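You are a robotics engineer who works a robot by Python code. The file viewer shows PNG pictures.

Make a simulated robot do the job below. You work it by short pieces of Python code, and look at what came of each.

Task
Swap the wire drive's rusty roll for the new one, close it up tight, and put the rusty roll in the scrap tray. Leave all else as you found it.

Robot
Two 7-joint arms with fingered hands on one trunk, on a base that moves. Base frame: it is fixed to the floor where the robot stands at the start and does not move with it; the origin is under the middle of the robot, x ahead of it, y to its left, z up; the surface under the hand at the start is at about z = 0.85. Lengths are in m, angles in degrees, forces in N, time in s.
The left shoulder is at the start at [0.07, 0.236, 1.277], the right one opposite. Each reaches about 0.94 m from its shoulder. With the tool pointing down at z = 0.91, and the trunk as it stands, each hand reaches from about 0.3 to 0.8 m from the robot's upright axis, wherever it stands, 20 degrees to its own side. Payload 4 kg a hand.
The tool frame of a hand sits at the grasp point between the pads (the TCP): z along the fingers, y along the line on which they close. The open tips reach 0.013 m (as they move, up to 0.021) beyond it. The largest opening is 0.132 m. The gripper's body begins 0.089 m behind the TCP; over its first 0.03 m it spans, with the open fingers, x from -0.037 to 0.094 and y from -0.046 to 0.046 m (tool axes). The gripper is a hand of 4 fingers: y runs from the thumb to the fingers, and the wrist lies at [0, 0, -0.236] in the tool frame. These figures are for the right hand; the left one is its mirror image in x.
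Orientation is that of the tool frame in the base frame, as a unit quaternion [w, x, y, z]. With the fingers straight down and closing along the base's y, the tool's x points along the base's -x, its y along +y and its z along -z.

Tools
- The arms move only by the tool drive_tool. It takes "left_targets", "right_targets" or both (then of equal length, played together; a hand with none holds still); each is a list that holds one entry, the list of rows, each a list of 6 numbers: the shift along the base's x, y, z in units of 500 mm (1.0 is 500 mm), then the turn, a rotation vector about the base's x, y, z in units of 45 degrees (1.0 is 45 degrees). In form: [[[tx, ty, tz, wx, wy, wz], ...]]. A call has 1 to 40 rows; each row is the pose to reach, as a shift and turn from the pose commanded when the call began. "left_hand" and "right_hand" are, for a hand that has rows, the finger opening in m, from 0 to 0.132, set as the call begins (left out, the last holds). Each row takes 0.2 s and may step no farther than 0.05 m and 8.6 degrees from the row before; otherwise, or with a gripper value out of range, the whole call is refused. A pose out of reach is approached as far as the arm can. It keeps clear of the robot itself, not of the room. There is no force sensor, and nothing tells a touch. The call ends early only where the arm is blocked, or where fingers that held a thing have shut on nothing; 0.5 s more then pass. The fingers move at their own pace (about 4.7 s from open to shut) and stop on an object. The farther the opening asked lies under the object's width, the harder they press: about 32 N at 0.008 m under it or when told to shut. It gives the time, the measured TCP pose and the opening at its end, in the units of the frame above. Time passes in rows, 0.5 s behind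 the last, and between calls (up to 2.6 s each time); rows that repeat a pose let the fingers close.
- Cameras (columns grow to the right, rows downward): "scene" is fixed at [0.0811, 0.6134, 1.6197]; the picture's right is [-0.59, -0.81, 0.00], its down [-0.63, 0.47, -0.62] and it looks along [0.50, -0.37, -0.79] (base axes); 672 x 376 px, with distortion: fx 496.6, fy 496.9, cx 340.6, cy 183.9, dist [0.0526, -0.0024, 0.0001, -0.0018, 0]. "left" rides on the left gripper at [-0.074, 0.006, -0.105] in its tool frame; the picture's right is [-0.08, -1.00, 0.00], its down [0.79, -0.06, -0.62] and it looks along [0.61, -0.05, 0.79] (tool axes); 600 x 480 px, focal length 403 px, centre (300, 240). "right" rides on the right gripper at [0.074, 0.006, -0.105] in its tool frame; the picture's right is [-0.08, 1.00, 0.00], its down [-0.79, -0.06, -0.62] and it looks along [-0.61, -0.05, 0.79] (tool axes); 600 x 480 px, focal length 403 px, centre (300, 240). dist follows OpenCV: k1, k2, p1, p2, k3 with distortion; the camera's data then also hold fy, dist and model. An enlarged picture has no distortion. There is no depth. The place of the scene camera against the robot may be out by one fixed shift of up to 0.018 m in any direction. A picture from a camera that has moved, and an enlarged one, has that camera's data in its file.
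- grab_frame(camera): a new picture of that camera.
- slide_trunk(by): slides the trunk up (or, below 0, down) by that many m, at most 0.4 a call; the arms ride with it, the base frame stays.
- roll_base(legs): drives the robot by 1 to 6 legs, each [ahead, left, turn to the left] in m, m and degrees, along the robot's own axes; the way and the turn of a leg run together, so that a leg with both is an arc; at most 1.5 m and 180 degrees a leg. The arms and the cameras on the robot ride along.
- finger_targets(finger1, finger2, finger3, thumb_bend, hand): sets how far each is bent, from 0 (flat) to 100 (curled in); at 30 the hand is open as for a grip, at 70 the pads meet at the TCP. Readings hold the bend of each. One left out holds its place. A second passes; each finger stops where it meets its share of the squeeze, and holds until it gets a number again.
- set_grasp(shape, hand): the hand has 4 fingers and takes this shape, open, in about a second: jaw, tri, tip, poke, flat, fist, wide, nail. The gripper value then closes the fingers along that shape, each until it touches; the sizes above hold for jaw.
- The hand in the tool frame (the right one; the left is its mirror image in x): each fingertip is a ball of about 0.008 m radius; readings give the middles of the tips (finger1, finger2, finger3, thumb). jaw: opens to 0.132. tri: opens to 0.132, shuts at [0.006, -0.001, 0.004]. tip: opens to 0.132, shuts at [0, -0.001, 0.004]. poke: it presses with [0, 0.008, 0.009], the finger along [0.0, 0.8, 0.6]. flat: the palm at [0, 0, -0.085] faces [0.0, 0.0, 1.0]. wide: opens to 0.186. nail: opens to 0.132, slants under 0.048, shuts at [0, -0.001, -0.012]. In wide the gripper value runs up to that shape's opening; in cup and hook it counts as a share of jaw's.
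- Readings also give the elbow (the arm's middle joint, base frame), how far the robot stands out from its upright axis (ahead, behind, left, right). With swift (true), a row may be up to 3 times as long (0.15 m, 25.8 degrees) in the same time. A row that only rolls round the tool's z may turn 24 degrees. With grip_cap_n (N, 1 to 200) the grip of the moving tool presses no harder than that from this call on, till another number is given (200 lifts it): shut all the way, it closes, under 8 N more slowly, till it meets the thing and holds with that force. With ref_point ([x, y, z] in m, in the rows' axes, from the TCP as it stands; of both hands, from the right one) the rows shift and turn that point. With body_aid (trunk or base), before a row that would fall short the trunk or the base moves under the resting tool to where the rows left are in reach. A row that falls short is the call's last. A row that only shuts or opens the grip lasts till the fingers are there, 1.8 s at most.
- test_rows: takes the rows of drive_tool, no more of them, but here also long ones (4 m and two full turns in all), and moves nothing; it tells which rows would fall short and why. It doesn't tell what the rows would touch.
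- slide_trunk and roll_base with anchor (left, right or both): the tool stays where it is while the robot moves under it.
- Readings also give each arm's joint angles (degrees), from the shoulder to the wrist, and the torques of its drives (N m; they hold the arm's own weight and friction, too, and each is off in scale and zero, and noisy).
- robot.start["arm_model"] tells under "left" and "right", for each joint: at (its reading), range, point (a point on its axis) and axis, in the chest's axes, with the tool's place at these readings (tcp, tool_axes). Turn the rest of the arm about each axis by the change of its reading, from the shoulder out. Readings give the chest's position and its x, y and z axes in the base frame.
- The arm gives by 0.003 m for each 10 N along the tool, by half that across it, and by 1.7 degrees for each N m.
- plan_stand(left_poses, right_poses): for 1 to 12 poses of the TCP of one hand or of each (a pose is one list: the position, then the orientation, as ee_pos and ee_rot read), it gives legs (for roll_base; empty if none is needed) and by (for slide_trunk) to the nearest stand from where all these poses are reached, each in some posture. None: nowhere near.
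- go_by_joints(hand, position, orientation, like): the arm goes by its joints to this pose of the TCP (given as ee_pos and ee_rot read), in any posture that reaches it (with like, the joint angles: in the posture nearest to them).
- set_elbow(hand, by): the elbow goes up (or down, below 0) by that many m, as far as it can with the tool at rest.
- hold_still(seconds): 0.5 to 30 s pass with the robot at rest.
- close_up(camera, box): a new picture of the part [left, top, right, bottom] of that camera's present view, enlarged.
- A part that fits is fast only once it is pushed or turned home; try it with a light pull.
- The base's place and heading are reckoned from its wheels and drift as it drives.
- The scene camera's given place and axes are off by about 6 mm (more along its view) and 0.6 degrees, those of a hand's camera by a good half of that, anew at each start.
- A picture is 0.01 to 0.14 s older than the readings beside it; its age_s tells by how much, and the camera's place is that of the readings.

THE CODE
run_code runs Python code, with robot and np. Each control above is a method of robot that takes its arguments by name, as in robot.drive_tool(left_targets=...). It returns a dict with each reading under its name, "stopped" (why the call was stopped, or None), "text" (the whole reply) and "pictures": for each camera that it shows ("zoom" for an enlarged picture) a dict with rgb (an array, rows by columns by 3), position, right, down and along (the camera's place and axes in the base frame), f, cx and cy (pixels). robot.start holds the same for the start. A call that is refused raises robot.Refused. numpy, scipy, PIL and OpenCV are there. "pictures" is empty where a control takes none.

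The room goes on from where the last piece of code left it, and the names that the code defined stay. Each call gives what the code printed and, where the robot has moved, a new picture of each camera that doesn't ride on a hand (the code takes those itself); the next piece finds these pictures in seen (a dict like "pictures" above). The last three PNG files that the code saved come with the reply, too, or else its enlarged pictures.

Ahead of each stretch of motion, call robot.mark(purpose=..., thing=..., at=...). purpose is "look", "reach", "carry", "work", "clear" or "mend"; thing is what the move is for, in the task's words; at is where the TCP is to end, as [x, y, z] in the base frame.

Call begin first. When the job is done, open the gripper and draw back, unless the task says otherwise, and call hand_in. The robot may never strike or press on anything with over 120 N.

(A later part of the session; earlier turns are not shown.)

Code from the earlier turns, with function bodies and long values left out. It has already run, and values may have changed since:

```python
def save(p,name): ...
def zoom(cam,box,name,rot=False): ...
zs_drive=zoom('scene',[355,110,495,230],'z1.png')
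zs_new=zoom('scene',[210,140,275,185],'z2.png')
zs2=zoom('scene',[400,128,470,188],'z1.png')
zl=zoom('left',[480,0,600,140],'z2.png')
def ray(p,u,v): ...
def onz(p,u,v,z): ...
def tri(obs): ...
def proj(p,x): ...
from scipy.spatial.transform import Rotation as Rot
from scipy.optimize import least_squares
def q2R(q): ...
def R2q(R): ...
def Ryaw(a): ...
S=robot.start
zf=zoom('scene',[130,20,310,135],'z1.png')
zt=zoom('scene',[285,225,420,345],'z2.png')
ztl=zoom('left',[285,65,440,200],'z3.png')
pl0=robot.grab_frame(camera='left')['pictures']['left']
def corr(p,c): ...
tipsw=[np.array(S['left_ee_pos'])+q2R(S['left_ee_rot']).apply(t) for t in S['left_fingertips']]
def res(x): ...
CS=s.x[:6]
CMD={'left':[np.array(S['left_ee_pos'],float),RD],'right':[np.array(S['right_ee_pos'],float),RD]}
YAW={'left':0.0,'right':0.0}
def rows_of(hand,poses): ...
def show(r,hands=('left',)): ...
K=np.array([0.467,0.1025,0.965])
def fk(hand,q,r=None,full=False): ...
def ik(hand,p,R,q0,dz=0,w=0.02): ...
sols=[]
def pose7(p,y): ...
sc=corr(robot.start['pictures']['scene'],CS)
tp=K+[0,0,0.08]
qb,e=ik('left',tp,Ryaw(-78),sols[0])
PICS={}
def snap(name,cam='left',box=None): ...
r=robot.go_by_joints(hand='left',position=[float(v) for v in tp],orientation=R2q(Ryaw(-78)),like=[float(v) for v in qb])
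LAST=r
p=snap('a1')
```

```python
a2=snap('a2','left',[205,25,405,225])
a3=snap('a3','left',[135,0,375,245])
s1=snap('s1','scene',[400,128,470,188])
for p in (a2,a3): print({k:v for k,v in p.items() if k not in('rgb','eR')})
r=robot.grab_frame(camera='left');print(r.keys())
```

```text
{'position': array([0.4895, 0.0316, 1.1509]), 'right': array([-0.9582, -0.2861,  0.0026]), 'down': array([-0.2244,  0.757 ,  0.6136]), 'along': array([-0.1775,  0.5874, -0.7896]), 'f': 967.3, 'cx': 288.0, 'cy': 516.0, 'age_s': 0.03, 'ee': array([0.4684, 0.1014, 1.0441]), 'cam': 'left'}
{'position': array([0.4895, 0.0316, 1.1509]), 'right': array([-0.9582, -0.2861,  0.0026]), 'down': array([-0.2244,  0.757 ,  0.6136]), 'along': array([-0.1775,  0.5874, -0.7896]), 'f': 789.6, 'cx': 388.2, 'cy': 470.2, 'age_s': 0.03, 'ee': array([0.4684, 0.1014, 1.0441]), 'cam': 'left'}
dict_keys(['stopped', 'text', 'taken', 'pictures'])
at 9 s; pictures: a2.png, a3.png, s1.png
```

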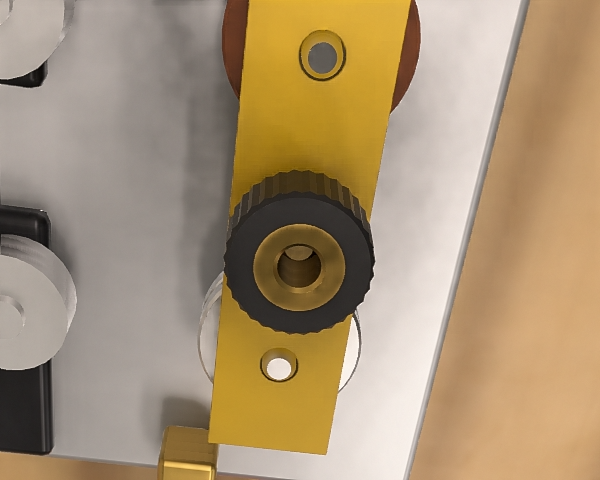

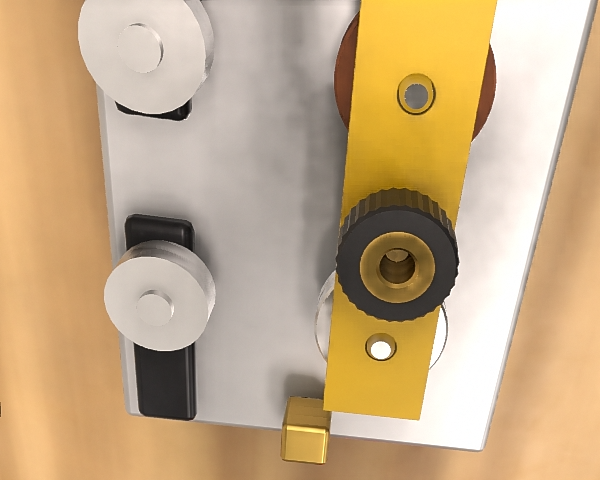

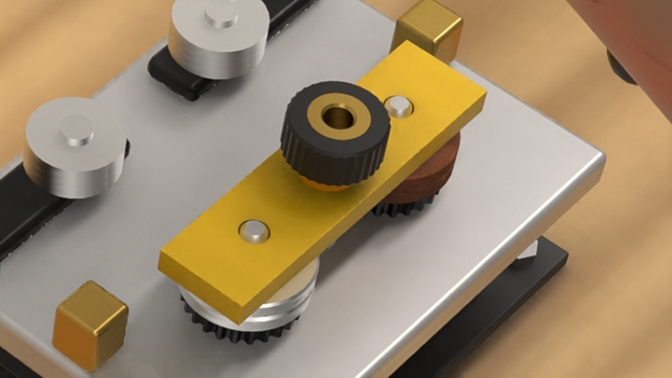

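```python
for n,p,c in [('zs2',zs2,'scene'),('zs_drive',zs_drive,'scene'),('zt',zt,'scene'),('zf',zf,'scene'),('zs_new',zs_new,'scene'),('zl',zl,'left'),('ztl',ztl,'left'),('pl0',pl0,'left')]:
    p=dict(p);p['cam']=c;PICS[n]=p
GROUP={'zl':'g0','ztl':'g0','pl0':'g0','a1':'a','a2':'a','a3':'a'}
GSIG={'g0':(0.002,0.003)}
OBS=[]
def ob(pic,sig=1.5,**kw):
    for k,uv in kw.items(): OBS.append((pic,k,np.array(uv,float),sig))
ob('zs2',pinL=(254,229),pinR=(399,104),plFL=(160,250),plNL=(240,308),plNR=(487,91),plFR=(407,40),knob=(338,116),prL=(76,130),prR=(221,10))
ob('zl',pinL=(567,368),plFL=(496,321),plNL=(468,418))
ob('zs_drive',2,boltF=(173,241),boltN=(294,331),baseN=(297,359))
ob('zl',2,boltF=(338,77),boltN=(270,375),baseN=(226,403))
ob('zt',3,t1=(345,29),t2=(496,163),t3=(311,332),t4=(162,178))
ob('ztl',3,t1=(499,104),t2=(461,408),t3=(106,420),t4=(92,117))
ob('a1',2,t1=(263,301),t2=(382,316),t3=(350,391),t4=(251,383))
ob('a2',pinL=(279,368.5),pinR=(322,57),plFL=(209,443),plNL=(327,455),knob=(299,267))
ob('a3',prL=(154,307),prR=(138,48))
KNOWN=[('zf',tipsw[2],np.array([195,315.]),5),('zf',tipsw[3],np.array([550,105.]),5)]
CAL={'scene':np.zeros(6),'left':np.zeros(6),'right':np.zeros(6)};GC={};PT={}
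def camc(p,c,g=None):
    M=np.array([p['right'],p['down'],p['along']]).T
    M2=M@Rot.from_rotvec(c[3:]).as_matrix();pos=np.array(p['position'])+M@c[:3]
    if g is not None:
        Rg=Rot.from_rotvec(g[3:]).as_matrix();piv=p.get('ee',pos)
        M2=Rg@M2;pos=piv+Rg@(pos-piv)+g[:3]
    return dict(position=pos,right=M2[:,0],down=M2[:,1],along=M2[:,2],f=p['f'],cx=p['cx'],cy=p['cy'])
def grp(n): return GROUP.get(n,None if PICS[n]['cam']=='scene' else n.rstrip('0123456789'))
def C(n): return camc(PICS[n],CAL[PICS[n]['cam']],GC.get(grp(n)))
def extra(P):
    r=[(P['pinL'][2]-P['pinR'][2])/2e-4,(P['prL'][2]-P['prR'][2])/2e-4]+[(P['plFL'][2]-P[k][2])/2e-4 for k in('plNL','plNR','plFR')]
    r+=list(((P['pinL']+P['pinR'])/2-P['knob'])[:2]/3e-4)
    r.append((P['baseN'][2]-0.855)/0.004)
    return r
def BA(verbose=True):
    names=sorted({o[1] for o in OBS});gs=sorted({grp(o[0]) for o in OBS}-{None});cams=['scene','left','right']
    for n in names:
        if n not in PT:
            oo=[(C(o[0]),*o[2]) for o in OBS if o[1]==n]
            PT[n]=tri(oo)[0] if len({grp(o[0]) for o in OBS if o[1]==n})>1 else onz(*oo[0],0.94)
    x0=np.concatenate([CAL[c] for c in cams]+[GC.get(g,np.zeros(6)) for g in gs]+[PT[n] for n in names])
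    pics=sorted({o[0] for o in OBS}|{k[0] for k in KNOWN})
    def unpack(x):
        return {c:x[6*i:6*i+6] for i,c in enumerate(cams)},{g:x[18+6*i:24+6*i] for i,g in enumerate(gs)},dict(zip(names,x[18+6*len(gs):].reshape(-1,3)))
    def f(x):
        cal,gc,P=unpack(x);cc={n:camc(PICS[n],cal[PICS[n]['cam']],gc.get(grp(n))) for n in pics};r=[]
        for pic,k,uv,sg in OBS:r+=list((proj(cc[pic],P[k])-uv)/sg)
        for pic,X,uv,sg in KNOWN:r+=list((proj(cc[pic],X)-uv)/sg)
        r+=list(cal['scene'][:3]/0.01)+list(cal['scene'][3:]/0.008)
        for c in cams[1:]:r+=list(cal[c][:3]/0.0025)+list(cal[c][3:]/0.005)
        for g in gs:
            a,b=GSIG.get(g,(0.0004,0.0012));r+=list(gc[g][:3]/a)+list(gc[g][3:]/b)
        return np.array(r+extra(P))
    s=least_squares(f,x0,x_scale=0.001);cal,gc,P=unpack(s.x);CAL.update(cal);GC.update(gc);PT.update(P)
    sd=unpack(np.sqrt(np.diag(np.linalg.pinv(s.jac.T@s.jac))))
    if verbose:
        print('cost',round(s.cost,1),'n',len(s.fun)-len(x0))
        for c in cams:print(c,cal[c],'+-',sd[0][c])
        for n in names:print(n,P[n],'+-',sd[2][n])
        for i,o in enumerate(OBS):
            e=s.fun[2*i:2*i+2]
            if np.abs(e).max()>2:print('outlier',o[:2],e*o[3])
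BA()
c=C('a2');z=PT['knob'][2]
print('knob dia',np.linalg.norm(onz(c,223,260,z-.001)-onz(c,376,263,z-.001)))
print('plate w',np.linalg.norm(PT['plFL']-PT['plNL']),'pins',np.linalg.norm(PT['pinL']-PT['pinR']))
print('roll dia',np.linalg.norm(onz(c,222,40,PT['plFL'][2]-.008)-onz(c,421,40,PT['plFL'][2]-.008)))
for t in LAST['left_fingertips']:
    w=PICS['a1']['ee']+PICS['a1']['eR'].apply(t);print(proj(C('a1'),w),proj(PICS['a1'],w))
```

```text
cost 10.8 n 38
scene [ 0.0097 -0.0043 -0.0003  0.0048 -0.0003  0.0006] +- [0.0037 0.0036 0.0037 0.0048 0.005  0.0043]
left [-0.0022 -0.0016  0.0036  0.0033 -0.0026  0.0005] +- [0.0017 0.0021 0.0018 0.004  0.0036 0.0039]
right [ 0. -0.  0. -0.  0.  0.] +- [0.0025 0.0025 0.0025 0.005  0.005  0.005 ]
baseN [0.4127 0.194  0.8575] +- [0.0018 0.0019 0.0028]
boltF [0.5217 0.2001 0.8634] +- [0.0018 0.0022 0.0033]
boltN [0.4262 0.1853 0.864 ] +- [0.0018 0.002  0.0032]
knob [0.467  0.1069 0.9661] +- [0.0016 0.0017 0.0022]
pinL [0.4613 0.1407 0.9455] +- [0.0016 0.0016 0.0023]
pinR [0.4724 0.0733 0.9454] +- [0.0017 0.0018 0.0023]
plFL [0.4722 0.1669 0.9437] +- [0.0016 0.0016 0.0022]
plFR [0.491  0.0519 0.9437] +- [0.0018 0.0021 0.0022]
plNL [0.4429 0.162  0.9437] +- [0.0016 0.0016 0.0022]
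plNR [0.4616 0.0474 0.9437] +- [0.0018 0.0021 0.0022]
prL [0.527  0.1508 0.9366] +- [0.0017 0.0017 0.0024]
prR [0.5382 0.0836 0.9366] +- [0.0018 0.0019 0.0024]
t1 [0.4441 0.3033 0.8872] +- [0.0018 0.0017 0.003 ]
t2 [0.3323 0.2896 0.8874] +- [0.0019 0.0017 0.003 ]
t3 [0.316  0.4211 0.8854] +- [0.0021 0.0017 0.0032]
t4 [0.4288 0.435  0.8859] +- [0.002  0.0017 0.0032]
knob dia 0.0302268838517091
plate w 0.02971258139870414 pins 0.06830301228530798
roll dia 0.039798881486972075
[ 50.0743 124.4264] [ 48.7995 120.5262]
[ 70.8743 196.7824] [ 69.1671 191.2892]
[-27.3406 282.9397] [-26.4443 275.1222]
[538.8649 227.5896] [524.7285 221.7718]
at 9 s; pictures: none, as the robot has not moved
```

```python
def ease(n):
    t=np.arange(1,n+1)/n;return 0.5*t+0.5*(3*t**2-2*t**3)
def line(hand,p,yaw=None,n=None,v=0.035,w=7.5,start=None):
    p0,y0=start if start else (CMD[hand][0],YAW[hand]);p=np.array(p,float);yaw=y0 if yaw is None else yaw
    m=max(1,int(np.ceil(1.25*max(np.linalg.norm(p-p0)/v,abs(yaw-y0)/w))));n=max(n or 0,m)
    return [(p0+(p-p0)*s,y0+(yaw-y0)*s) for s in ease(n)]
def go(left=None,right=None,lg=None,rg=None,quiet=False,test=False,**kw):
    global LAST
    a={};paths={h:list(p) for h,p in(('left',left),('right',right)) if p}
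    n=max(len(p) for p in paths.values())
    for h,p in paths.items():
        p+=[p[-1]]*(n-len(p));a[h+'_targets']=[rows_of(h,[(x[0],Ryaw(x[1]) if len(x)==2 else x[2]) for x in p])]
    if test: print(robot.test_rows(**a)['text']);return
    if lg is not None:a['left_hand']=lg
    if rg is not None:a['right_hand']=rg
    r=robot.drive_tool(**a,**kw);LAST=r
    for h,p in paths.items():
        x=p[-1];CMD[h]=[np.array(x[0],float),Ryaw(x[1]) if len(x)==2 else x[2]];YAW[h]=x[1]
    if not quiet or r['stopped']:show(r,paths.keys())
    if r['stopped']:print(r['text']);raise RuntimeError('stopped')
    return r
K=PT['knob'].copy()
robot.mark(purpose='reach',thing="wire drive's knob",at=[float(K[0]),float(K[1]),0.97])
LAST=robot.set_grasp(shape='tip',hand='left')
r=go(left=line('left',[K[0],K[1],0.994],-84,n=12),lg=0.048)
print(r['pictures'].keys())
snap('b1');snap('b2','left',[150,60,450,300]);
```

```text
t 12.7 stopped None
left pos [0.4664, 0.107, 0.9927] cmd [0.467  0.1069 0.994 ] yaw,tilts [-84.     0.16  -0.01] rot err [-0.01  0.16  0.  ] gap 0.0493
  tips [[-0.0235, 0.1028, -0.0118], [0.0, 0.0323, 0.005], [0.0227, 0.103, -0.0127], [-0.0008, -0.0339, 0.0037]] bend [1.0, 56.0, 1.0, 55.0]
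  q [120.5, 21.9, -119.4, 123.1, -60.8, 14.6, -166.4] tau [12.28, 0.64, 9.9, -0.99, -0.01, -0.21, -0.06] elbow [0.4114, 0.357, 1.4289]
dict_keys([])
at 13 s; pictures: scene, b1.png, b2.png
```

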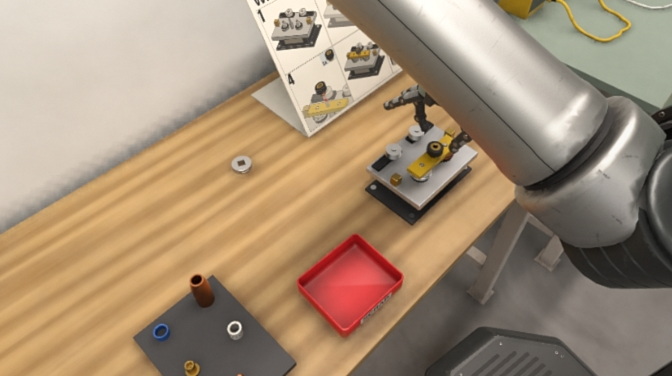

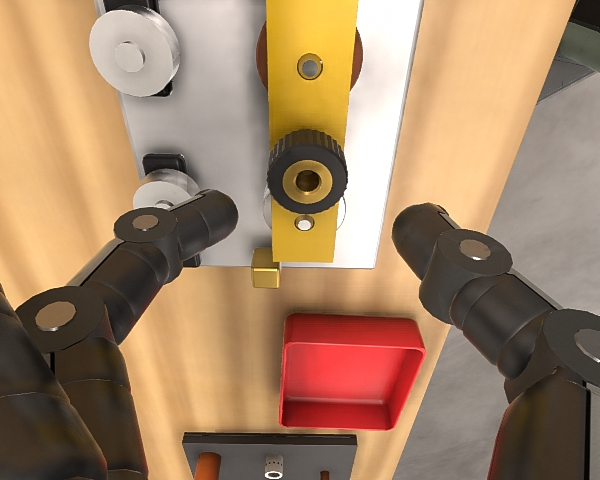

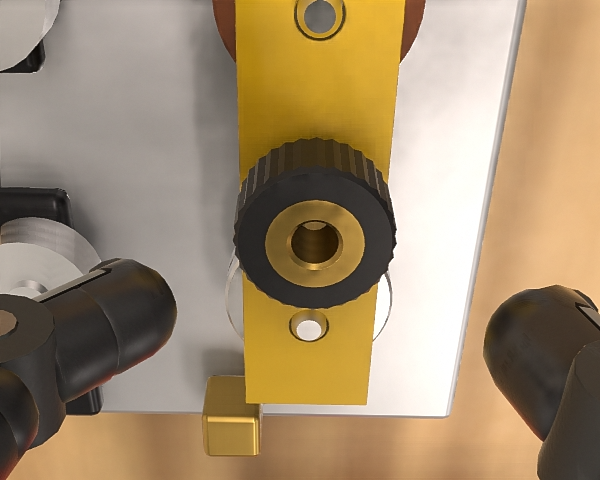

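```python
import cv2
from scipy.ndimage import map_coordinates,gaussian_filter
def fitball(p,c0,r0,angs,w=6):
    g=gaussian_filter(p['rgb'].astype(float).mean(2),0.8);pts=[]
    for a in np.radians(angs):
        rr=np.arange(r0-w,r0+w,0.25);v=map_coordinates(g,[c0[1]+rr*np.sin(a),c0[0]+rr*np.cos(a)],order=1)
        k=np.argmax(np.gradient(v));pts.append([c0[0]+rr[k]*np.cos(a),c0[1]+rr[k]*np.sin(a)])
    D=np.array([ray(p,*q)[1] for q in pts]);n=np.linalg.lstsq(D,np.ones(len(D)),rcond=None)[0]
    ang=np.arccos(1/np.linalg.norm(n));n/=np.linalg.norm(n)
    return proj(p,p['position']+n),ang,np.std(np.arccos(D@n))*p['f']
b2=PICS['b2']
f2=fitball(b2,(126,309),51,np.arange(-90,50,5));th=fitball(b2,(543,343),58,np.arange(160,285,5));print(f2,th)
ob('b2',1,pinL=(309,329),pinR=(320,16),plFL=(246,403.5),plNL=(367,405),knob=(315,246))
ob('b1',1,prR=(129,57));ob('b1',2,t1=(284,343),t2=(422,349),t3=(390,428),t4=(280,426))
TIPS=[('b2',np.array([0,0.0323,0.005]),f2[0],2.5),('b2',np.array([0,-0.034,0.004]),th[0],2.5)]
import inspect
def BA(verbose=True,only=None):
    names=sorted({o[1] for o in OBS});gs=sorted({grp(o[0]) for o in OBS}-{None});cams=['scene','left','right']
    for n in names:
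        if n not in PT:
            oo=[(C(o[0]),*o[2]) for o in OBS if o[1]==n]
            PT[n]=tri(oo)[0] if len({grp(o[0]) for o in OBS if o[1]==n})>1 else onz(*oo[0],0.94)
    x0=np.concatenate([CAL[c] for c in cams]+[GC.get(g,np.zeros(6)) for g in gs]+[PT[n] for n in names])
    pics=sorted({o[0] for o in OBS}|{k[0] for k in KNOWN})
    def unpack(x):
        return {c:x[6*i:6*i+6] for i,c in enumerate(cams)},{g:x[18+6*i:24+6*i] for i,g in enumerate(gs)},dict(zip(names,x[18+6*len(gs):].reshape(-1,3)))
    def f(x):
        cal,gc,P=unpack(x);cc={n:camc(PICS[n],cal[PICS[n]['cam']],gc.get(grp(n))) for n in pics};r=[]
        for pic,k,uv,sg in OBS:r+=list((proj(cc[pic],P[k])-uv)/sg)
        for pic,X,uv,sg in TIPS:
            p=PICS[pic];r+=list((proj(camc(p,cal[p['cam']]),p['ee']+p['eR'].apply(X))-uv)/sg)
        for pic,X,uv,sg in KNOWN:r+=list((proj(cc[pic],X)-uv)/sg)
        r+=list(cal['scene'][:3]/0.01)+list(cal['scene'][3:]/0.008)
        for c in cams[1:]:r+=list(cal[c][:3]/0.0025)+list(cal[c][3:]/0.005)
        for g in gs:
            a,b=GSIG.get(g,(0.0004,0.0012));r+=list(gc[g][:3]/a)+list(gc[g][3:]/b)
        return np.array(r+extra(P))
    s=least_squares(f,x0,x_scale=0.001,max_nfev=12);cal,gc,P=unpack(s.x);CAL.update(cal);GC.update(gc);PT.update(P)
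    sd=unpack(np.sqrt(np.diag(np.linalg.pinv(s.jac.T@s.jac))))
    if verbose:
        print('cost',round(s.cost,1),'n',len(s.fun)-len(x0))
        for c in cams:print(c,cal[c],'+-',sd[0][c])
        for n in (only or names):print(n,P[n],'+-',sd[2][n])
        for i,o in enumerate(OBS+TIPS):
            e=s.fun[2*i:2*i+2]
            if np.abs(e).max()>2:print('outlier',o[:2],e*o[3])
BA(only=['knob','pinL','pinR','plFL'])
print(GC)
snap('s2','scene',[395,115,480,185]);
```

```text
(array([123.2435, 311.7182]), np.float64(0.06304803193009136), np.float64(0.4405346372320312)) (array([543.8516, 346.1239]), np.float64(0.07060744472661147), np.float64(0.7093222886254232))
cost 17.5 n 62
scene [ 0.0099 -0.0057  0.0011  0.0021 -0.0015  0.0016] +- [0.0035 0.0033 0.0033 0.0041 0.0044 0.004 ]
left [-0.0033 -0.0039  0.0058  0.0038 -0.0015 -0.0011] +- [0.0005 0.0005 0.0009 0.0037 0.0032 0.0033]
right [ 0. -0.  0.  0.  0. -0.] +- [0.0025 0.0025 0.0025 0.005  0.005  0.005 ]
knob [0.4683 0.1068 0.9632] +- [0.0005 0.0007 0.0011]
pinL [0.4627 0.1404 0.942 ] +- [0.0005 0.0008 0.0012]
pinR [0.4737 0.0731 0.942 ] +- [0.0005 0.0007 0.0012]
plFL [0.4736 0.1667 0.9404] +- [0.0005 0.0008 0.0011]
{'a': array([ 0.0002,  0.0001, -0.0001, -0.0002, -0.0001, -0.0003]), 'g0': array([-0.0008,  0.0009, -0.0006,  0.0003, -0.0005, -0.0027]), 'b': array([-0.0002, -0.0001,  0.0001,  0.0001,  0.0002,  0.0006])}
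at 13 s; pictures: s2.png
```

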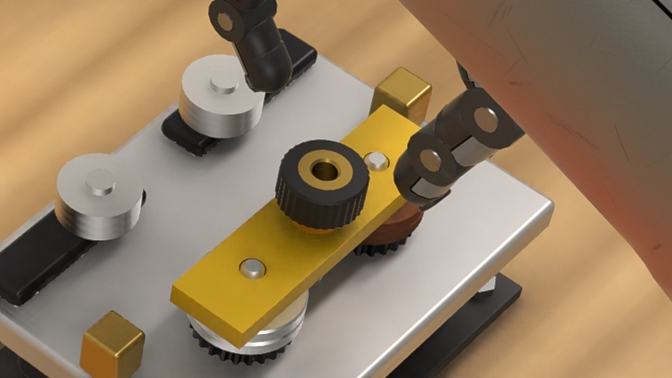

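```python
K=PT['knob'].copy()
ZK=0.9612
robot.mark(purpose='reach',thing="wire drive's knob",at=[float(K[0]),float(K[1]),ZK])
def stay(hand,n=1): return [(CMD[hand][0],YAW[hand],CMD[hand][1])]*n
r=go(left=line('left',[K[0],K[1],ZK],-84,n=4),lg=0.040)
snap('c1','left',[210,115,430,290])
r=go(left=stay('left',1),lg=0.0)
snap('d1','left',[210,115,430,290]);
```

```text
t 14.0 stopped None
left pos [0.4685, 0.1064, 0.9627] cmd [0.4683 0.1068 0.9612] yaw,tilts [-84.     0.16  -0.01] rot err [-0.01  0.16  0.  ] gap 0.0397
  tips [[-0.0233, 0.1018, -0.0103], [-0.0001, 0.0289, 0.0048], [0.0228, 0.1022, -0.0122], [-0.0001, -0.0287, 0.0028]] bend [2.0, 58.0, 1.0, 58.0]
  q [117.2, 20.5, -122.1, 121.8, -58.6, 10.6, -166.9] tau [12.96, 0.57, 10.11, -0.33, -0.06, -0.27, 0.02] elbow [0.4222, 0.3536, 1.4143]
t 16.2 stopped None
left pos [0.4681, 0.1065, 0.9611] cmd [0.4683 0.1068 0.9612] yaw,tilts [-84.   0.  -0.] rot err [0. 0. 0.] gap 0.0257
  tips [[-0.0228, 0.08, 0.0026], [-0.0006, 0.0201, 0.0044], [0.0239, 0.0857, -0.001], [-0.0003, -0.0204, 0.0038]] bend [24.0, 63.0, 18.0, 62.0]
  q [117.2, 20.5, -122.1, 121.9, -58.6, 10.4, -166.9] tau [13.39, 0.37, 10.74, -0.81, -0.1, -0.35, 0.04] elbow [0.4222, 0.3536, 1.4143]
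at 16 s; pictures: scene, c1.png, d1.png
```

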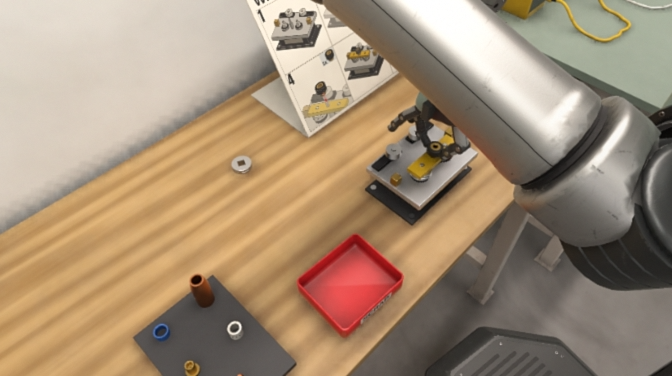

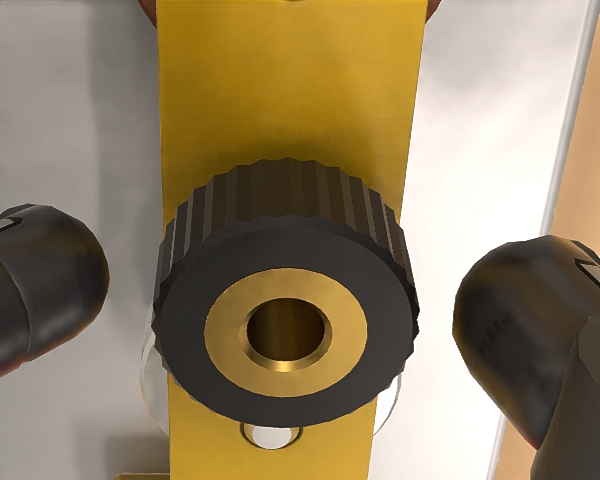

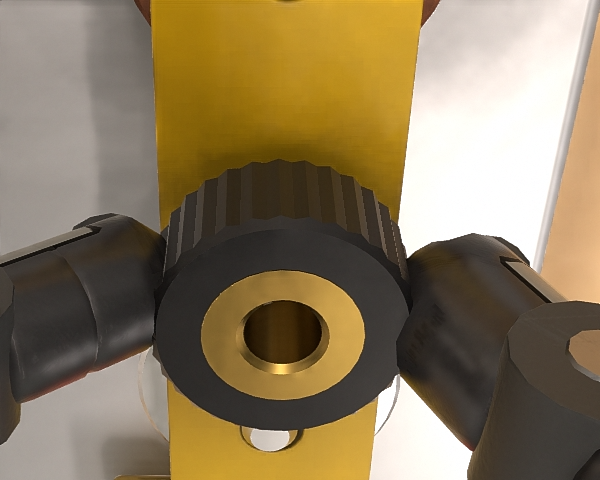

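```python
robot.mark(purpose='work',thing="wire drive's knob (unscrew)",at=[float(K[0]),float(K[1]),ZK+0.001])
pth=line('left',[K[0],K[1],ZK+0.0006],84,w=20)
go(left=pth+line('left',[K[0],K[1],ZK+0.0012],250,w=20,start=pth[-1]),test=True)
try:
    r=go(left=pth)
except robot.Refused as e:
    print('refused',e)
snap('e1','left',[210,115,430,290]);snap('e2');
```

```text
every row is in reach
left fingertips at the last pose, as now bent (base frame): [[0.536, 0.058, 0.959], [0.487, 0.1, 0.958], [0.557, 0.099, 0.962], [0.45, 0.114, 0.959]]
t 18.9 stopped None
left pos [0.4694, 0.1068, 0.9626] cmd [0.4683 0.1068 0.9618] yaw,tilts [84.16  0.23  0.26] rot err [0.26 0.23 0.16] gap 0.0257
  tips [[-0.0233, 0.0782, 0.0033], [0.0005, 0.0193, 0.0044], [0.0233, 0.0785, 0.0038], [-0.0003, -0.0204, 0.0038]] bend [26.0, 64.0, 27.0, 62.0]
  q [109.1, 24.0, -112.2, 120.8, -69.4, 7.8, -1.1] tau [12.32, -0.72, 12.0, 0.62, 0.3, 0.7, -0.04] elbow [0.4308, 0.3704, 1.3725]
at 19 s; pictures: scene, e1.png, e2.png
```

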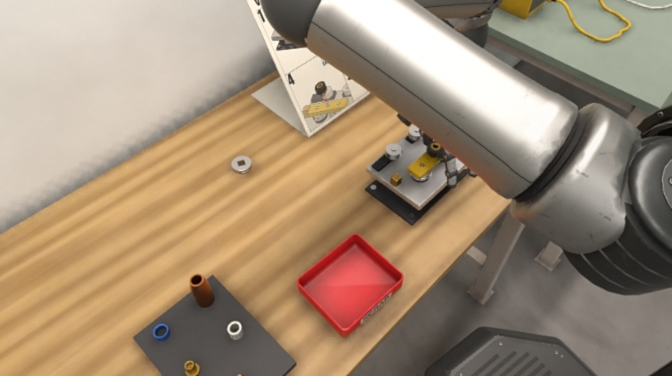

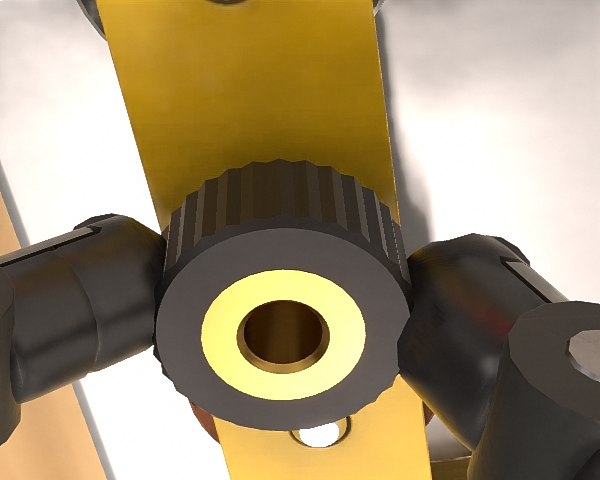

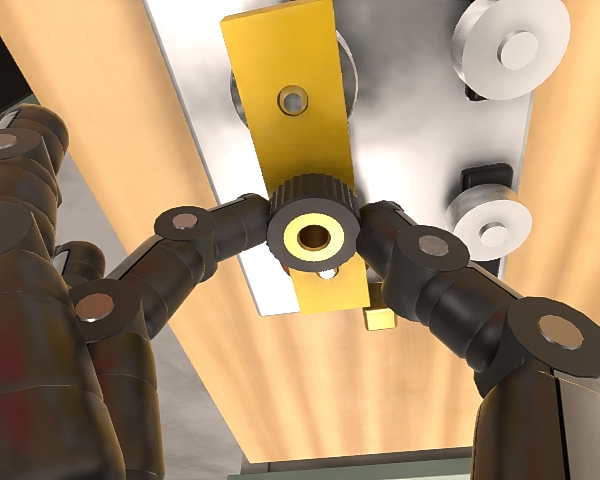

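```python
def blob(p,uv,test,win=45):
    a=p['rgb'].astype(float);m=test(a[...,0],a[...,1],a[...,2]);yy,xx=np.mgrid[:a.shape[0],:a.shape[1]]
    m&=((xx-uv[0])**2+(yy-uv[1])**2<win**2)
    cs,_=cv2.findContours(m.astype(np.uint8),cv2.RETR_EXTERNAL,cv2.CHAIN_APPROX_NONE);c=max(cs,key=cv2.contourArea)
    return cv2.fitEllipse(c)
def shift(pa,pb,box,s=25):
    ga=cv2.cvtColor(pa['rgb'],cv2.COLOR_RGB2GRAY);gb=cv2.cvtColor(pb['rgb'],cv2.COLOR_RGB2GRAY)
    l,t,r_,b=box;m=cv2.matchTemplate(gb[t-s:b+s,l-s:r_+s],ga[t:b,l:r_],cv2.TM_CCOEFF_NORMED)
    y,x=np.unravel_index(m.argmax(),m.shape);f=lambda a,b,c:0.5*(a-c)/(a-2*b+c)
    return np.array([x-s+f(*m[y,x-1:x+2]),y-s+f(*m[y-1:y+2,x])]),m.max()
s3=snap('s3','scene',[400,128,470,188])
J=proj(C('s1'),K+[0,0,0.001])-proj(C('s1'),K);print('px/mm',J)
d,m=shift(PICS['s1'],s3,(305,100,360,145));print(d,m,'rise mm',d@J/(J@J))
print('pin',shift(PICS['s1'],s3,(230,210,280,255)))
e3=snap('e3','left',[200,0,400,160])
ob('e2',1,prL=(518,50),prR=(494,236),plNR=(300,313.5),plFR=(370,306.5))
```

```text
px/mm [ 0.5162 -2.3809]
[ 0.4528 -1.4087] 0.9751548 rise mm 0.6044828284407178
pin (array([0.149 , 0.0956]), np.float32(0.8883082))
at 19 s; pictures: s3.png, e3.png
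```

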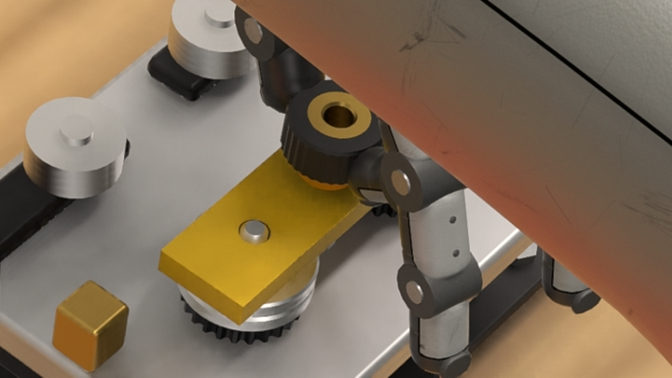

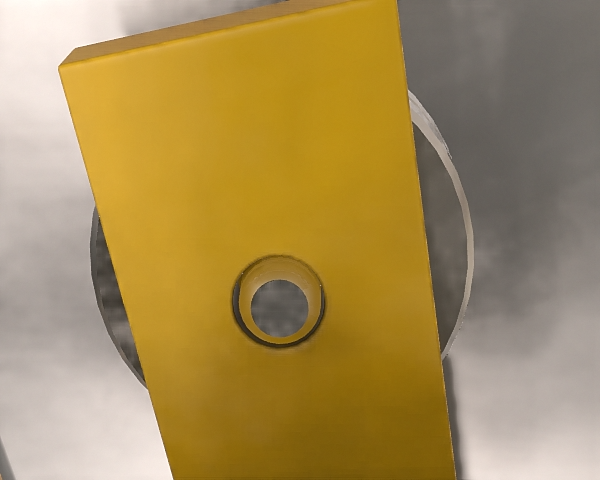

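```python
ob('e3',1.5,pinL=(279.5,308),plNL=(59,67));ob('e1',1.5,pinR=(318,432))
ob('c1',1,knob=(286,332));ob('c1',1.5,pinL=(271,434))
BA(only=['knob','pinL','pinR','plFL','plNL','plNR','plFR'])
K=PT['knob'].copy()
r=go(left=line('left',[K[0],K[1],ZK+0.0012+0.001],250,w=20))
def rise(name):
    s=snap(name,'scene',[400,128,470,188]);d,m=shift(PICS['s1'],s,(305,100,360,145),s=45);print('shift',d,m,'rise mm',d@J/(J@J));return d@J/(J@J)/1000
snap('f1','left',[210,115,430,290]);snap('f2');rise('s4')
```

```text
cost 26.2 n 80
scene [ 0.0109 -0.0049  0.0008  0.0034 -0.0032  0.0015] +- [0.0033 0.003  0.0031 0.0036 0.0039 0.0036]
left [-0.0033 -0.0038  0.0063  0.0047 -0.0034 -0.0032] +- [0.0005 0.0005 0.0006 0.0031 0.0029 0.0031]
right [-0. -0. -0.  0.  0. -0.] +- [0.0025 0.0025 0.0025 0.005  0.005  0.005 ]
knob [0.4688 0.1068 0.9629] +- [0.0002 0.0003 0.0007]
pinL [0.4634 0.1404 0.9423] +- [0.0003 0.0003 0.0007]
pinR [0.4743 0.0731 0.9423] +- [0.0003 0.0003 0.0007]
plFL [0.4742 0.1666 0.9404] +- [0.0003 0.0004 0.0007]
plNL [0.4446 0.1616 0.9404] +- [0.0003 0.0004 0.0007]
plNR [0.4633 0.0474 0.9404] +- [0.0005 0.0006 0.0007]
plFR [0.4932 0.0515 0.9404] +- [0.0005 0.0006 0.0007]
t 21.5 stopped None
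left pos [0.4671, 0.1073, 0.9627] cmd [0.4688 0.1068 0.9634] yaw,tilts [-109.79    0.28   -0.2 ] rot err [-0.2   0.28  0.21] gap 0.0257
  tips [[-0.0233, 0.0782, 0.0033], [0.0005, 0.0193, 0.0044], [0.0233, 0.0785, 0.0038], [0.0, -0.0206, 0.0028]] bend [26.0, 64.0, 27.0, 62.0]
  q [108.3, 24.6, -111.2, 120.8, -70.1, 7.6, 164.7] tau [14.24, 0.03, 12.76, -1.06, 0.07, -1.02, -0.01] elbow [0.4305, 0.3746, 1.3664]
shift [ 0.176  -2.6303] 0.85151786 rise mm 1.0704614146879097
at 22 s; pictures: scene, f1.png, f2.png, s4.png
```

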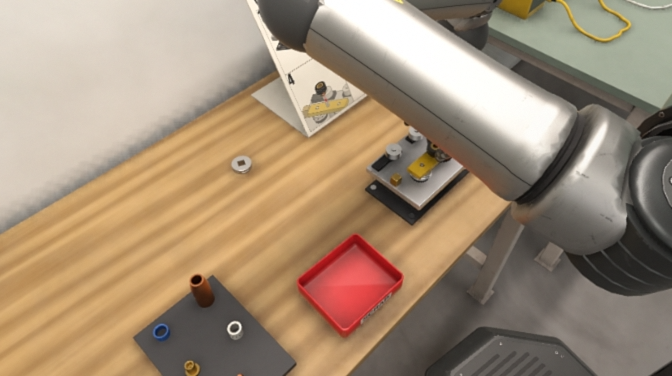

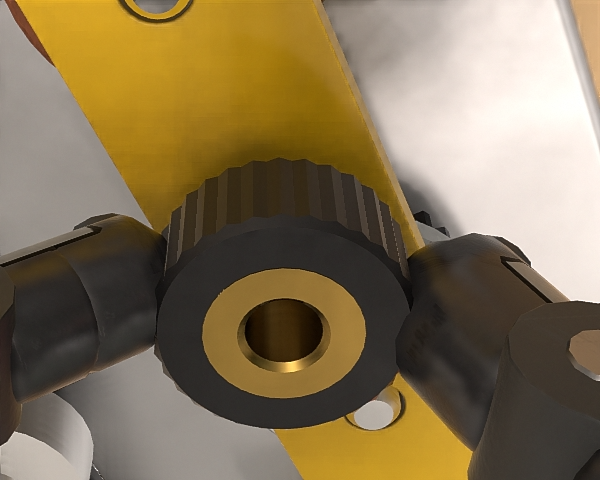

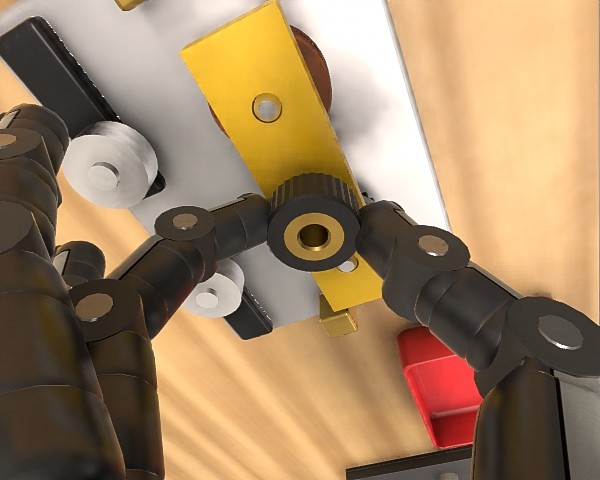

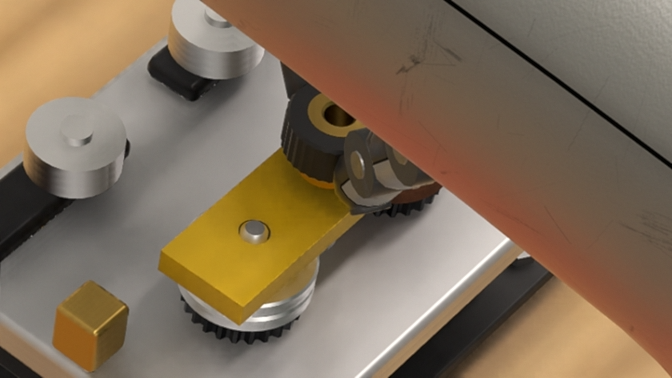

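```python
KB=[190,75,440,285]
f3=snap('f3','left',KB)
def brass(p):
    c=proj(C([n for n in PICS if PICS[n] is p][0]),K+[0,0,H]);
    e=blob(p,c,lambda r,g,b:(r-b>45)&(g>75),win=75);return np.array(e[0]),e[1]
H=0.00116;TURN=334
print(brass(f3),proj(C('f3'),PT['pinR']))
def spin(p,y1,w=23.0):
    p0,y0=CMD['left'][0],YAW['left'];p=np.array(p,float)
    n=int(np.ceil(abs(y1-y0)/w))+1;st=np.r_[0.5,np.ones(n-2),0.5];s=np.cumsum(st)/st.sum()
    return [(p0+(p-p0)*t,y0+(y1-y0)*t) for t in s]
robot.mark(purpose='work',thing="wire drive's knob (unscrew)",at=[float(K[0]),float(K[1]),ZK+0.003])
t0=LAST['time']
pth=stay('left',2)+spin([K[0],K[1],ZK+H],-82);print(len(pth))
r=go(left=stay('left',1),lg=0.038)
r=go(left=spin([K[0],K[1],ZK+H],-82))
snap('g1','left',KB)
```

```text
(array([297.5748, 369.2312]), (107.84272766113281, 136.34425354003906)) [183.6454  79.681 ]
18
t 23.6 stopped None
left pos [0.4686, 0.1068, 0.9636] cmd [0.4688 0.1068 0.9634] yaw,tilts [-109.95    0.25   -0.04] rot err [-0.04  0.25  0.05] gap 0.0373
  tips [[-0.0228, 0.1001, -0.01], [0.0007, 0.0269, 0.0063], [0.0234, 0.1027, -0.0127], [0.0005, -0.0282, 0.0042]] bend [3.0, 58.0, 1.0, 58.0]
  q [108.4, 24.6, -111.1, 120.7, -70.2, 7.8, 164.4] tau [12.76, -0.32, 11.02, 0.2, 0.01, -0.26, 0.05] elbow [0.4321, 0.3748, 1.3684]
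t 27.4 stopped None
left pos [0.4689, 0.1057, 0.9624] cmd [0.4688 0.1068 0.9624] yaw,tilts [-81.97   0.24  -0.1 ] rot err [-0.1   0.24  0.03] gap 0.0372
  tips [[-0.0228, 0.1001, -0.01], [0.0007, 0.0269, 0.0063], [0.0234, 0.1027, -0.0127], [0.0005, -0.0282, 0.0042]] bend [3.0, 58.0, 1.0, 58.0]
  q [124.8, 15.4, -131.5, 122.4, -47.3, 13.4, -162.2] tau [12.67, 1.05, 8.96, -0.7, -0.08, -0.02, -0.05] elbow [0.4078, 0.3249, 1.452]
at 27 s; pictures: scene, f3.png, g1.png
```

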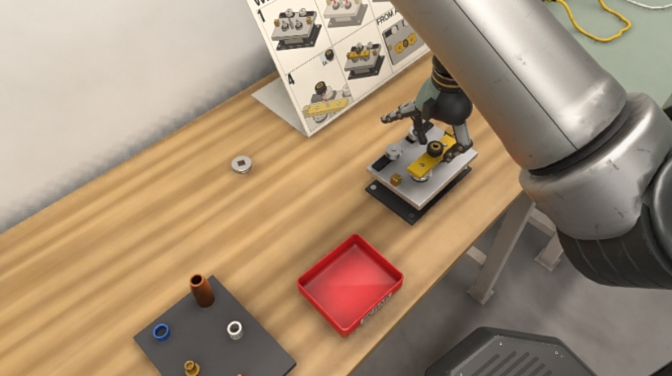

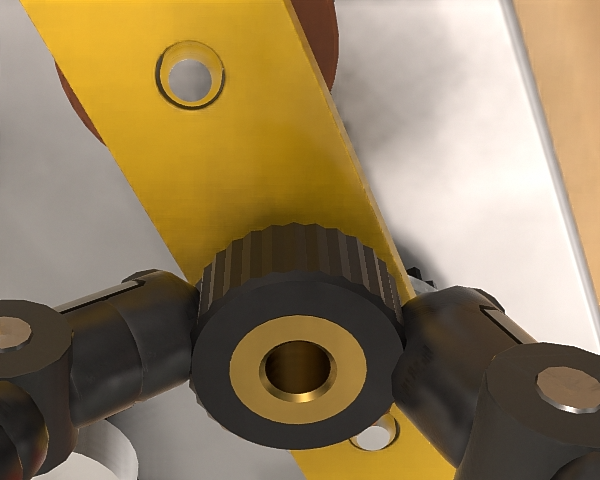

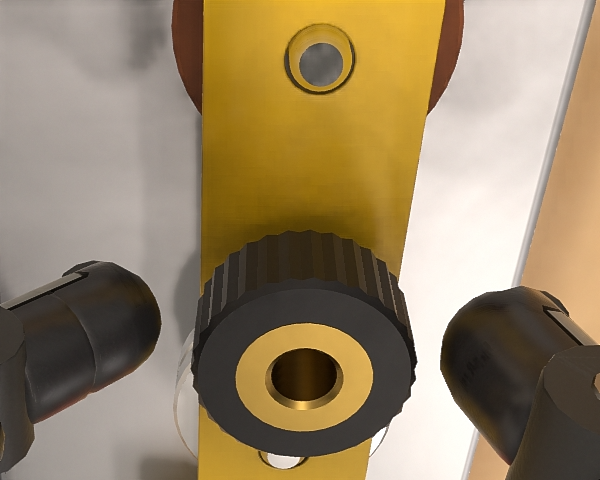

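```python
rise('s5')
def knob_h(name,pin_uv):
    c=C(name);c['position']=c['position']+(PT['pinR']-onz(c,*pin_uv,PT['pinR'][2]))
    uv=brass(PICS[name])[0];a=proj(c,K);b=proj(c,K+[0,0,0.005]);d=(b-a)/5
    return (uv-a)@d/(d@d),np.cross(d,uv-a)/np.linalg.norm(d)
print(knob_h('f3',(190,79)))
t0=LAST['time']
r=go(left=stay('left',1)+spin([K[0],K[1],ZK+H+0.00116+0.001],252),lg=0.0);print('dt',r['time']-t0)
TURN+=334;H=TURN/360*0.00125
snap('h1','left',KB);print(proj(C('h1'),PT['pinR']))
d,m=shift(PICS['f3'],PICS['h1'],(150,38,230,115));print(d,m,knob_h('h1',np.array([190,79])+d),H)
```

```text
shift [ 0.6602 -2.6727] 0.9800418 rise mm 1.129579206793442
(np.float64(1.1116083449005945), np.float64(-0.3144031582850008))
t 32.3 stopped None
left pos [0.4689, 0.1057, 0.9624] cmd [0.4688 0.1068 0.9645] yaw,tilts [-107.66   -0.04   -0.25] rot err [-0.25 -0.04  0.34] gap 0.0235
  tips [[-0.0227, 0.0782, 0.0039], [0.0001, 0.0192, 0.0049], [0.0232, 0.0806, 0.0032], [0.0002, -0.0205, 0.0025]] bend [26.0, 64.0, 24.0, 62.0]
  q [106.3, 25.3, -108.8, 120.7, -72.4, 6.5, 166.4] tau [14.36, 0.95, 12.58, -0.63, -0.61, -0.9, 0.06] elbow [0.433, 0.3788, 1.3576]
dt 4.899999999999999
[195.8952  85.1484]
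[13.0222 -1.2769] 0.9138883 (np.float64(1.9617977495631025), np.float64(0.5307948332725144)) 0.0023194444444444447
at 32 s; pictures: scene, s5.png, h1.png
```

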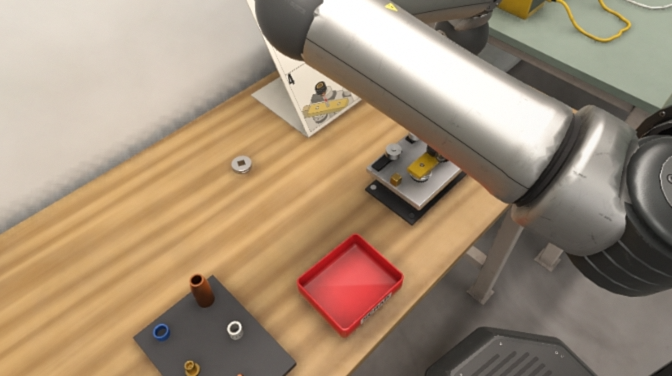

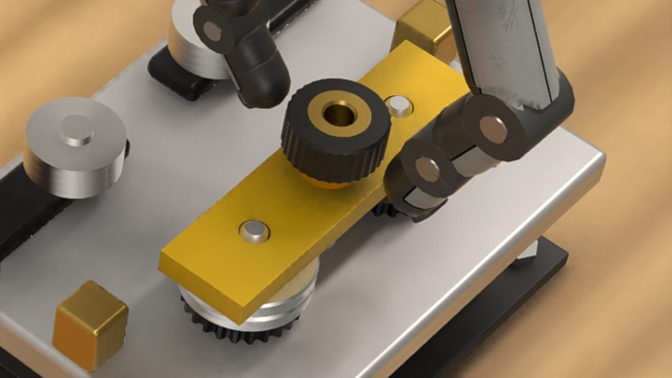

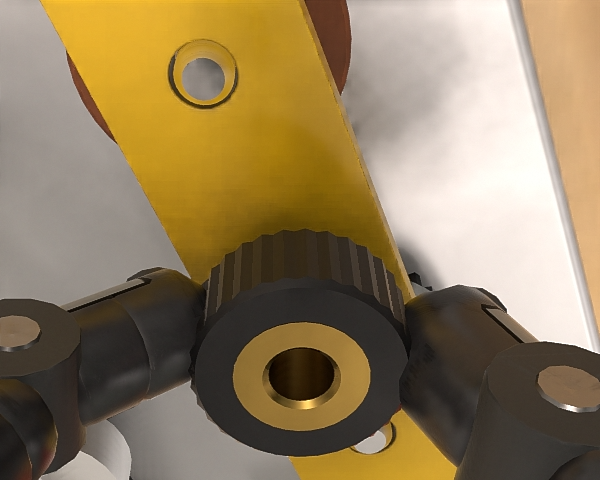

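```python
import warnings;warnings.filterwarnings('ignore')
NS=2
def stroke_out(pull=0.0015):
    global H,TURN,NS
    NS+=1
    go(left=stay('left',1)+spin([K[0],K[1],ZK+H],-84),lg=0.038,quiet=True)
    h=rise('s6');print('expected',H,'q7',LAST['left_joint angles'][6])
    if abs(h-H)<0.0008:H=h
    else: raise RuntimeError('knob height unexpected')
    r=go(left=stay('left',1)+spin([K[0],K[1],ZK+H+0.00117+pull],252),lg=0.0)
    TURN+=336;H+=0.00117
    n='h%d'%NS;snap(n,'left',KB)
    d,m=shift(PICS['f3'],PICS[n],(150,38,230,115),s=30);hh=knob_h(n,np.array([190,79])+d);print('stroke',NS,d,m,hh,'expected',H)
    return hh[0]/1000-H
stroke_out()
```

```text
shift [ 1.1805 -5.5295] 0.97268015 rise mm 2.320821622874118
expected 0.0023194444444444447 q7 -164.8
t 41.5 stopped None
left pos [0.4671, 0.107, 0.9642] cmd [0.4688 0.1068 0.9662] yaw,tilts [-107.98    0.     -0.  ] rot err [-0.   -0.    0.02] gap 0.0245
  tips [[-0.0235, 0.0786, 0.0033], [0.0001, 0.0189, 0.005], [0.0227, 0.0798, 0.0024], [0.0004, -0.0197, 0.0033]] bend [26.0, 63.0, 25.0, 63.0]
  q [107.7, 24.8, -109.9, 120.9, -71.4, 7.3, 166.6] tau [14.94, 0.15, 14.48, -1.35, -0.13, -1.17, -0.03] elbow [0.4307, 0.3773, 1.364]
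stroke 3 [ 7.301  -8.8844] 0.9350371 (np.float64(3.825128501278079), np.float64(-0.4438485843126195)) expected 0.003490821622874118
at 41 s; pictures: scene, s6.png, h3.png
```

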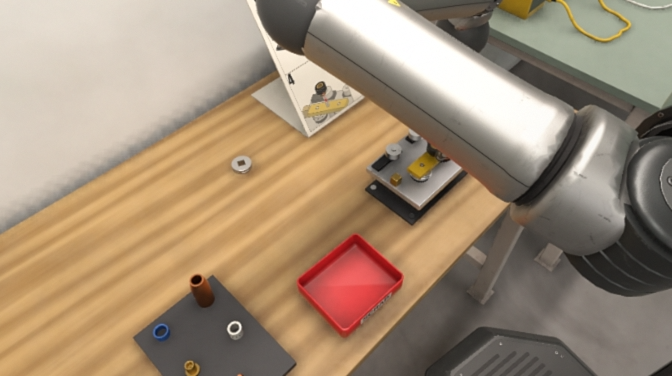

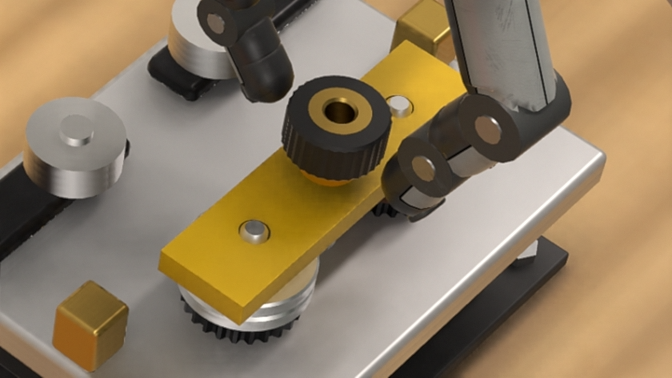

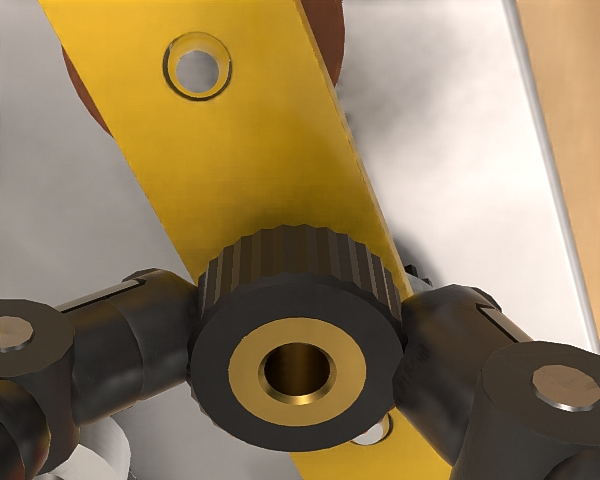

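```python
for i in range(2):
    ex=stroke_out()
    if ex>0.0008:break
```

```text
shift [ 1.9248 -8.2033] 0.97636706 rise mm 3.4581378211471634
expected 0.003490821622874118 q7 -164.4
t 50.7 stopped None
left pos [0.4684, 0.107, 0.9653] cmd [0.4688 0.1068 0.9673] yaw,tilts [-107.57    0.09   -0.07] rot err [-0.07  0.09  0.43] gap 0.0259
  tips [[-0.0235, 0.0796, 0.0029], [0.0001, 0.0184, 0.0036], [0.023, 0.0786, 0.0044], [-0.0016, -0.0213, 0.003]] bend [25.0, 64.0, 26.0, 62.0]
  q [106.5, 25.3, -108.7, 120.6, -72.6, 6.9, 166.4] tau [15.21, 0.56, 14.72, -1.11, 0.06, -1.21, -0.01] elbow [0.4323, 0.3768, 1.3602]
stroke 4 [ 12.3766 -11.381 ] 0.8576628 (np.float64(4.898419696203155), np.float64(-1.0782984670152929)) expected 0.004628137821147163
shift [  2.4854 -11.0479] 0.97431135 rise mm 4.647995339353816
expected 0.004628137821147163 q7 -164.8
t 60.0 stopped None
left pos [0.468, 0.1066, 0.9674] cmd [0.4688 0.1068 0.9685] yaw,tilts [-107.82    0.09   -0.07] rot err [-0.07  0.09  0.18] gap 0.0266
  tips [[-0.0228, 0.0858, -0.0003], [0.0001, 0.0188, 0.0039], [0.0232, 0.0775, 0.0045], [-0.0003, -0.0215, 0.0024]] bend [17.0, 64.0, 27.0, 62.0]
  q [108.6, 24.8, -110.4, 120.9, -70.9, 8.2, 166.6] tau [12.66, 0.37, 11.17, -0.28, -0.14, 0.0, 0.03] elbow [0.4269, 0.3715, 1.3695]
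stroke 5 [ 14.2678 -18.7088] 0.7708192 (np.float64(8.36494828325793), np.float64(1.4824193173255071)) expected 0.005817995339353816
at 60 s; pictures: scene, h4.png, s6.png, h5.png
```

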